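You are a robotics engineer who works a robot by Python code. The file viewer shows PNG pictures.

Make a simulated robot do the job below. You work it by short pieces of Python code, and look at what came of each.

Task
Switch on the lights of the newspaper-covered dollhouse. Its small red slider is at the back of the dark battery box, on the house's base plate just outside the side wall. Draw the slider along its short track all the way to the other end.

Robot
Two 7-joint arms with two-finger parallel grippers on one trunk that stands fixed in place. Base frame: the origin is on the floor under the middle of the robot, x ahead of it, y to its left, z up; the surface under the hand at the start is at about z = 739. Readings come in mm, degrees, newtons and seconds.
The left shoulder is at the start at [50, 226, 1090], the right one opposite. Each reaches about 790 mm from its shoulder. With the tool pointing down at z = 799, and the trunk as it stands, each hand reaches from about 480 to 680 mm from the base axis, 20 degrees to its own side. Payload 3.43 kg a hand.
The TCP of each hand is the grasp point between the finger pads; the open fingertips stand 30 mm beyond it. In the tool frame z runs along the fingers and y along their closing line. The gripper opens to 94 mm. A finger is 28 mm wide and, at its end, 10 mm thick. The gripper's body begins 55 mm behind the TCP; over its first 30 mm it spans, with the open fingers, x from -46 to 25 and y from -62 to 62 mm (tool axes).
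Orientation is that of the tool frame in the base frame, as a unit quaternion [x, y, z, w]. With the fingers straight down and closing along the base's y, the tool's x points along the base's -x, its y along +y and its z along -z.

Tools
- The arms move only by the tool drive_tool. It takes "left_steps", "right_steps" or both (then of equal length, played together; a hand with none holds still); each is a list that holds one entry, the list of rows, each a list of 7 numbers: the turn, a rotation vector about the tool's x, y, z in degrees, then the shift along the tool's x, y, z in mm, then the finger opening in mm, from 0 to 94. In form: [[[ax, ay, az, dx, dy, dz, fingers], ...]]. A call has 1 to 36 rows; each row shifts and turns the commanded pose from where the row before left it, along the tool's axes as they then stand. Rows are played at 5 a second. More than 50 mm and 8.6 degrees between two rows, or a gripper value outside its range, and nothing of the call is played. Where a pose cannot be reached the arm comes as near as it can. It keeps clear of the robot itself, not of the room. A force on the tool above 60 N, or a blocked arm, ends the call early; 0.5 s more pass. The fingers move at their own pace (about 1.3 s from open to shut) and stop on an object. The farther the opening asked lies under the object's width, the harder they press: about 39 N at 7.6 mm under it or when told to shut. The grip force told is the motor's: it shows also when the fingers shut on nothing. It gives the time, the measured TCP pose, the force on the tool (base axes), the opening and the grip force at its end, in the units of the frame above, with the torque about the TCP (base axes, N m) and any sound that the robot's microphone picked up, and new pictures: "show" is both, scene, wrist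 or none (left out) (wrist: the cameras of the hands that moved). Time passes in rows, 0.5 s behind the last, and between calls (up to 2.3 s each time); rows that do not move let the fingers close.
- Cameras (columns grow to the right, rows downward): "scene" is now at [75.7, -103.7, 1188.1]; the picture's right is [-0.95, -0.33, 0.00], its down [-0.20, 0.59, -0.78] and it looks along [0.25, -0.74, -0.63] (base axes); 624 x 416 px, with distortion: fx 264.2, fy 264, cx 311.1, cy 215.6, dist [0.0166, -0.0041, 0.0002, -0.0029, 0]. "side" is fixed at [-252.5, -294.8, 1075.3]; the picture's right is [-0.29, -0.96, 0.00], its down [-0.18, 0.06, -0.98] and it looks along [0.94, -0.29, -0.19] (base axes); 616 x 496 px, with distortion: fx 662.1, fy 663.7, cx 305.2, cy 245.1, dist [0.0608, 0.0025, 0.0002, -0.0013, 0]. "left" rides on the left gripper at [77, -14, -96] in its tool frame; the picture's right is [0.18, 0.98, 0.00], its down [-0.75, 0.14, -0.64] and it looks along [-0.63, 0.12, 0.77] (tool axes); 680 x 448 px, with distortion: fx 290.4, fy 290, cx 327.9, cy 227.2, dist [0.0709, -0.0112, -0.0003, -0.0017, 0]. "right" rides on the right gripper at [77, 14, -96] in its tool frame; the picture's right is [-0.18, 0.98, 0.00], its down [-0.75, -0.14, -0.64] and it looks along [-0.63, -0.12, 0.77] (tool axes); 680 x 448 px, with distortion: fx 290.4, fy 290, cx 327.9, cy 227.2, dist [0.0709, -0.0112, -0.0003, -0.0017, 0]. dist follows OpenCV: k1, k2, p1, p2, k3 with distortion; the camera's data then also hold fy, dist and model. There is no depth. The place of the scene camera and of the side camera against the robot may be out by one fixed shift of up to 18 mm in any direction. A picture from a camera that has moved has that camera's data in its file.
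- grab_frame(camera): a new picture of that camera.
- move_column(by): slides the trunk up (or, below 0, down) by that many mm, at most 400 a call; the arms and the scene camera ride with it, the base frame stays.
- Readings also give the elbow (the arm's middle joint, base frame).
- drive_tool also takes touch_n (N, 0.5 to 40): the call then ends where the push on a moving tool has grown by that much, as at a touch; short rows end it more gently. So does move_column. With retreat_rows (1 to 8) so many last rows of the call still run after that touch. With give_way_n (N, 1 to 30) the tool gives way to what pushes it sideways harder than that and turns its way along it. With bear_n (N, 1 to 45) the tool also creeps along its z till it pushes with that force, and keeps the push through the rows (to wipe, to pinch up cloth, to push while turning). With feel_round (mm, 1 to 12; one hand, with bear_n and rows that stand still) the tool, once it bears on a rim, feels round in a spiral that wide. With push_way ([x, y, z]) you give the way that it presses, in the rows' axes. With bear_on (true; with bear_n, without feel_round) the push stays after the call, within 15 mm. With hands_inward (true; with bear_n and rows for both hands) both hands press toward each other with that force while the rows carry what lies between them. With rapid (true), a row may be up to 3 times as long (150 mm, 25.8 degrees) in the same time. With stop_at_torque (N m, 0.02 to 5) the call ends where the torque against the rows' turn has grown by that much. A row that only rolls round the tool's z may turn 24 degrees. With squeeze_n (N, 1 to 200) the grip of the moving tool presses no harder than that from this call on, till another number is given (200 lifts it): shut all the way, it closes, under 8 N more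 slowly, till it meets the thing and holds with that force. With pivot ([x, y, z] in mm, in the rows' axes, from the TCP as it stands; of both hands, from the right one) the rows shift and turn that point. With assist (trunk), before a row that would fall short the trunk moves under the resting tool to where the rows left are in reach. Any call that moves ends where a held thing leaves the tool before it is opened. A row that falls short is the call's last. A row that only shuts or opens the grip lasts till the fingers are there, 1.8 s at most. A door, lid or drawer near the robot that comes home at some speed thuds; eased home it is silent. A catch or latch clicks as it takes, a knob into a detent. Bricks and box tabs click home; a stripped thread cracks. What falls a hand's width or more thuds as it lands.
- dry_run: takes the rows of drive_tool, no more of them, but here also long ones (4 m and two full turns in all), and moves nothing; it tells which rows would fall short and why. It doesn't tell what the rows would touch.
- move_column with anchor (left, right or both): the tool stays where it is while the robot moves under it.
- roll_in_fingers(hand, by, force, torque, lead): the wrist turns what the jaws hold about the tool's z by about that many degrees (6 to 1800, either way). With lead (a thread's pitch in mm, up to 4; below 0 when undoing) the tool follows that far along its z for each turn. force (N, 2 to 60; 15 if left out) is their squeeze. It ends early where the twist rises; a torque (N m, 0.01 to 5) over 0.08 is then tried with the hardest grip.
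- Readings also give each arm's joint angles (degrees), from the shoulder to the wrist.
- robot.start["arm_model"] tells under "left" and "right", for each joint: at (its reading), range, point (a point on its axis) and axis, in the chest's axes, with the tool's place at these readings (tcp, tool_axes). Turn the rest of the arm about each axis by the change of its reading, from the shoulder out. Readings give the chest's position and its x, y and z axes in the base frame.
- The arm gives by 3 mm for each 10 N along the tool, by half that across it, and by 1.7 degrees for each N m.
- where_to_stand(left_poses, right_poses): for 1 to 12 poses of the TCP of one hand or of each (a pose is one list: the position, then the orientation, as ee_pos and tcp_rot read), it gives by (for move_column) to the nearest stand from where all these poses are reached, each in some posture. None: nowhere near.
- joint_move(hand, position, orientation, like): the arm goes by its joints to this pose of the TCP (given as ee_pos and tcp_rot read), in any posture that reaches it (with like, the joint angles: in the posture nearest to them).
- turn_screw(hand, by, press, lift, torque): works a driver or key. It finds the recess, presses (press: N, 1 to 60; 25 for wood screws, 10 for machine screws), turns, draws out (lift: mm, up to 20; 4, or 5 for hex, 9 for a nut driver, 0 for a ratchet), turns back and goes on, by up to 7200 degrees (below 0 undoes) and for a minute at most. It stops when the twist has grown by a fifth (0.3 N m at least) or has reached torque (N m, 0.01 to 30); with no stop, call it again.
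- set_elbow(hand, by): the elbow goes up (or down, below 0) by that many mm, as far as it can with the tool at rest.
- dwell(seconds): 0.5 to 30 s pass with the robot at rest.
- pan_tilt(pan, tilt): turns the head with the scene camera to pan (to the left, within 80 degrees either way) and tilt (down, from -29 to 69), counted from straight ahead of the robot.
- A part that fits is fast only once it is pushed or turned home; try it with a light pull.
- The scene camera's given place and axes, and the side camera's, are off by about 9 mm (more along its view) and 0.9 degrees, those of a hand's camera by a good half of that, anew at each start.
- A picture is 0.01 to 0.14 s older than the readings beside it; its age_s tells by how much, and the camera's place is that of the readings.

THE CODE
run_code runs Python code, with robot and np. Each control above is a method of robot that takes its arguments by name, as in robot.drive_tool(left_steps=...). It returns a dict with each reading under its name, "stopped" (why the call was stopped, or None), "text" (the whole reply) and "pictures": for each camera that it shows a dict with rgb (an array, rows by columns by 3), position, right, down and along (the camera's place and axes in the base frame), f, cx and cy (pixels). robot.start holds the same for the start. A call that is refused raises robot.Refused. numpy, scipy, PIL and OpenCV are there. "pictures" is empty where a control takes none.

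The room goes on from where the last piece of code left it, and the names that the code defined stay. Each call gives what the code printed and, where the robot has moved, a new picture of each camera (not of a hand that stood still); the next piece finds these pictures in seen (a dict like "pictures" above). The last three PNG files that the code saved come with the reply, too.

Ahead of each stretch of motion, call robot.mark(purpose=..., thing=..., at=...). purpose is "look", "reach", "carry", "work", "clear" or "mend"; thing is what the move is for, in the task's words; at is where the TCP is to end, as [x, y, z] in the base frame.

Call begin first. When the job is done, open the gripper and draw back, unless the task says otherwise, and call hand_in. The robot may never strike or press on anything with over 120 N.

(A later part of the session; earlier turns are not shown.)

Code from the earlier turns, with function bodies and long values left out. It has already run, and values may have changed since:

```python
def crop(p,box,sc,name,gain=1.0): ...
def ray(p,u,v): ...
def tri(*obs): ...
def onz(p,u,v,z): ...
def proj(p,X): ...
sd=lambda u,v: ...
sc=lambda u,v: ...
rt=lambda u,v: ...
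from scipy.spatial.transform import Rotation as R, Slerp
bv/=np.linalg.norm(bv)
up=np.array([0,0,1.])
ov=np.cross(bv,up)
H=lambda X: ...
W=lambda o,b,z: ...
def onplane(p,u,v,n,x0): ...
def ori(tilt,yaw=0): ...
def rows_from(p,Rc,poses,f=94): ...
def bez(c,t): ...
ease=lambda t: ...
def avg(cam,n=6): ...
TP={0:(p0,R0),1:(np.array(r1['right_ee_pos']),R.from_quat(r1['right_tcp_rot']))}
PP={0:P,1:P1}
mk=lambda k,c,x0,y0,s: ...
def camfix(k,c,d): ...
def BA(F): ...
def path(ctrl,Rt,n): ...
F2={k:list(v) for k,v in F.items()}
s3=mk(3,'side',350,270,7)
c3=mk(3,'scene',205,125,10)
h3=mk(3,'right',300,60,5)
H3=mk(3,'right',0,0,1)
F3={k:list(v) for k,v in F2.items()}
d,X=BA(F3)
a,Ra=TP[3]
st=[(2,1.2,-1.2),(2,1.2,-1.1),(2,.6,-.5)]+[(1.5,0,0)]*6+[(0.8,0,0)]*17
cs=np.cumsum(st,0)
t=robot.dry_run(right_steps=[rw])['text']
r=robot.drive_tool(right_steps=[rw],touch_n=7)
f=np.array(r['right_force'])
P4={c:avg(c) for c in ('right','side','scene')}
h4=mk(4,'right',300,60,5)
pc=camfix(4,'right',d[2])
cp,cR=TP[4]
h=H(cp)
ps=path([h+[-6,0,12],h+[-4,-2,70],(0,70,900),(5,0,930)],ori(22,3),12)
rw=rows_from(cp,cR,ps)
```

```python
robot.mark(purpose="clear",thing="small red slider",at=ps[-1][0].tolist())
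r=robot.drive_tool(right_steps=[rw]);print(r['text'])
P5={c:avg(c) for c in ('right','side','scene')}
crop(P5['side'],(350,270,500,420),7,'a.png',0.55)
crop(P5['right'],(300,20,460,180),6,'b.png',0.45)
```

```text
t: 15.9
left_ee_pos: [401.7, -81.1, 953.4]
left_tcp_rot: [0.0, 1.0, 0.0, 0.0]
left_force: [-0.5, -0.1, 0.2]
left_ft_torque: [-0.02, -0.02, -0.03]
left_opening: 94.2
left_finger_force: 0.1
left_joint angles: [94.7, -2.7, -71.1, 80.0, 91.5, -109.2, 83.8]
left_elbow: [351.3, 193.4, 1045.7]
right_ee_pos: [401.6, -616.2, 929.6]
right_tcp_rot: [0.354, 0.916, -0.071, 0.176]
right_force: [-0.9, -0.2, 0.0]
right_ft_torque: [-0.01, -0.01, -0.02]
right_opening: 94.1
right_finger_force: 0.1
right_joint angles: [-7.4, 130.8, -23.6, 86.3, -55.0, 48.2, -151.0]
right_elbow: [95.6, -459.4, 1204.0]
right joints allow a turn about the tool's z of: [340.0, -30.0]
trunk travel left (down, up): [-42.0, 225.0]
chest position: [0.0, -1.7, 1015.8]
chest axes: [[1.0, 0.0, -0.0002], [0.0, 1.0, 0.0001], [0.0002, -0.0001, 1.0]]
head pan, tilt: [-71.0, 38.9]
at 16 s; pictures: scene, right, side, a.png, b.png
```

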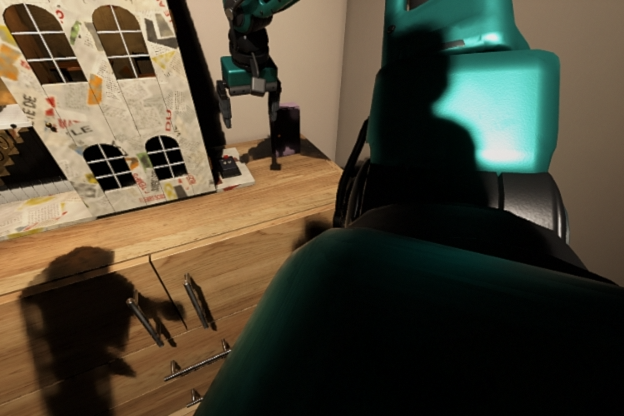

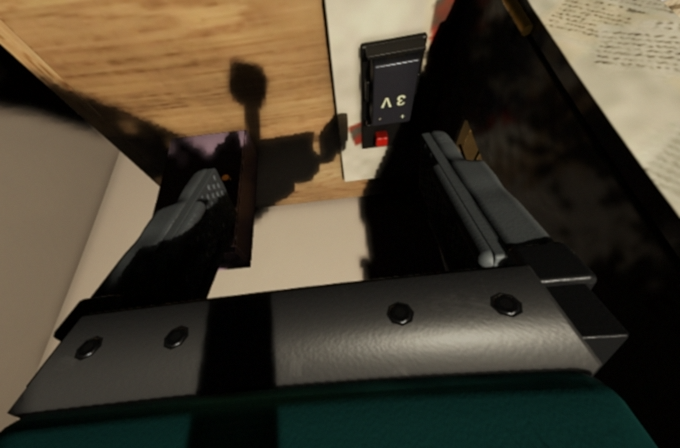

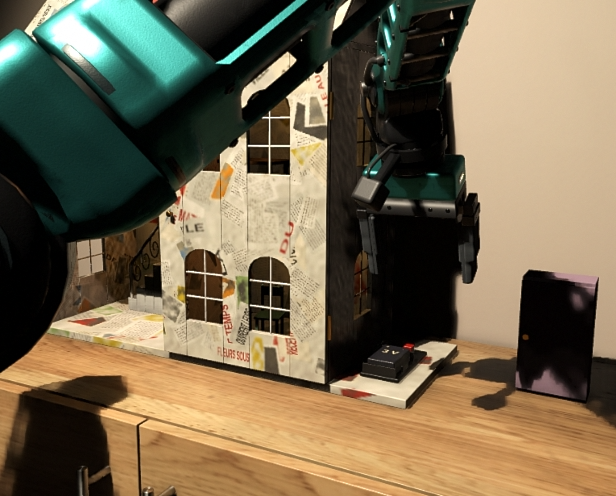

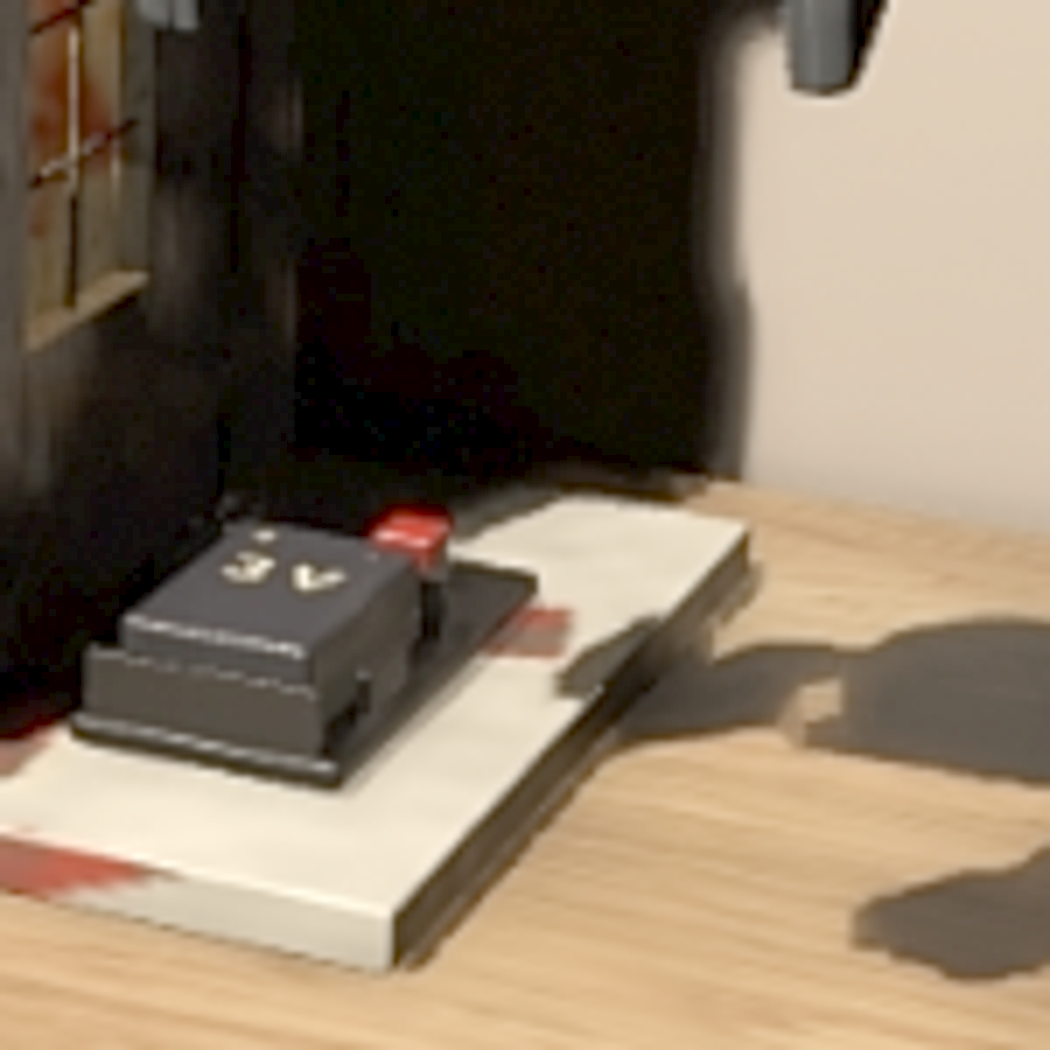

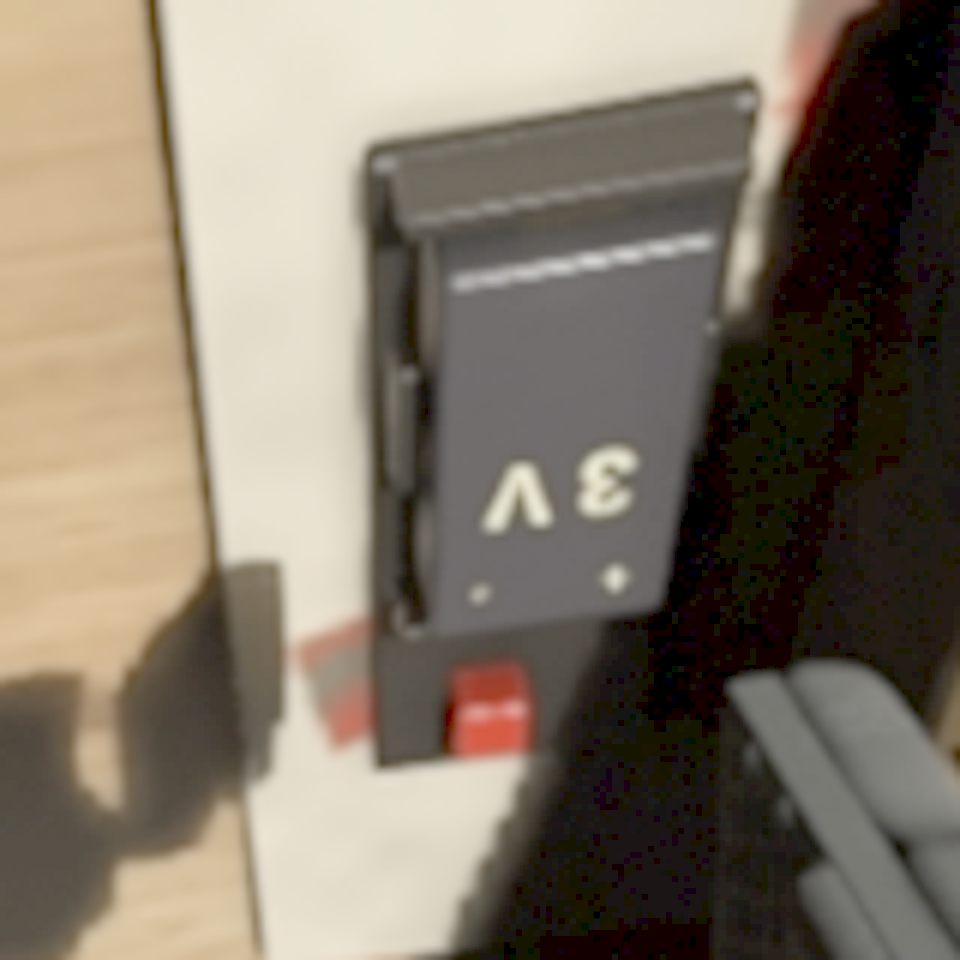

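Request:
hand_in()

```text
Handed in.
```

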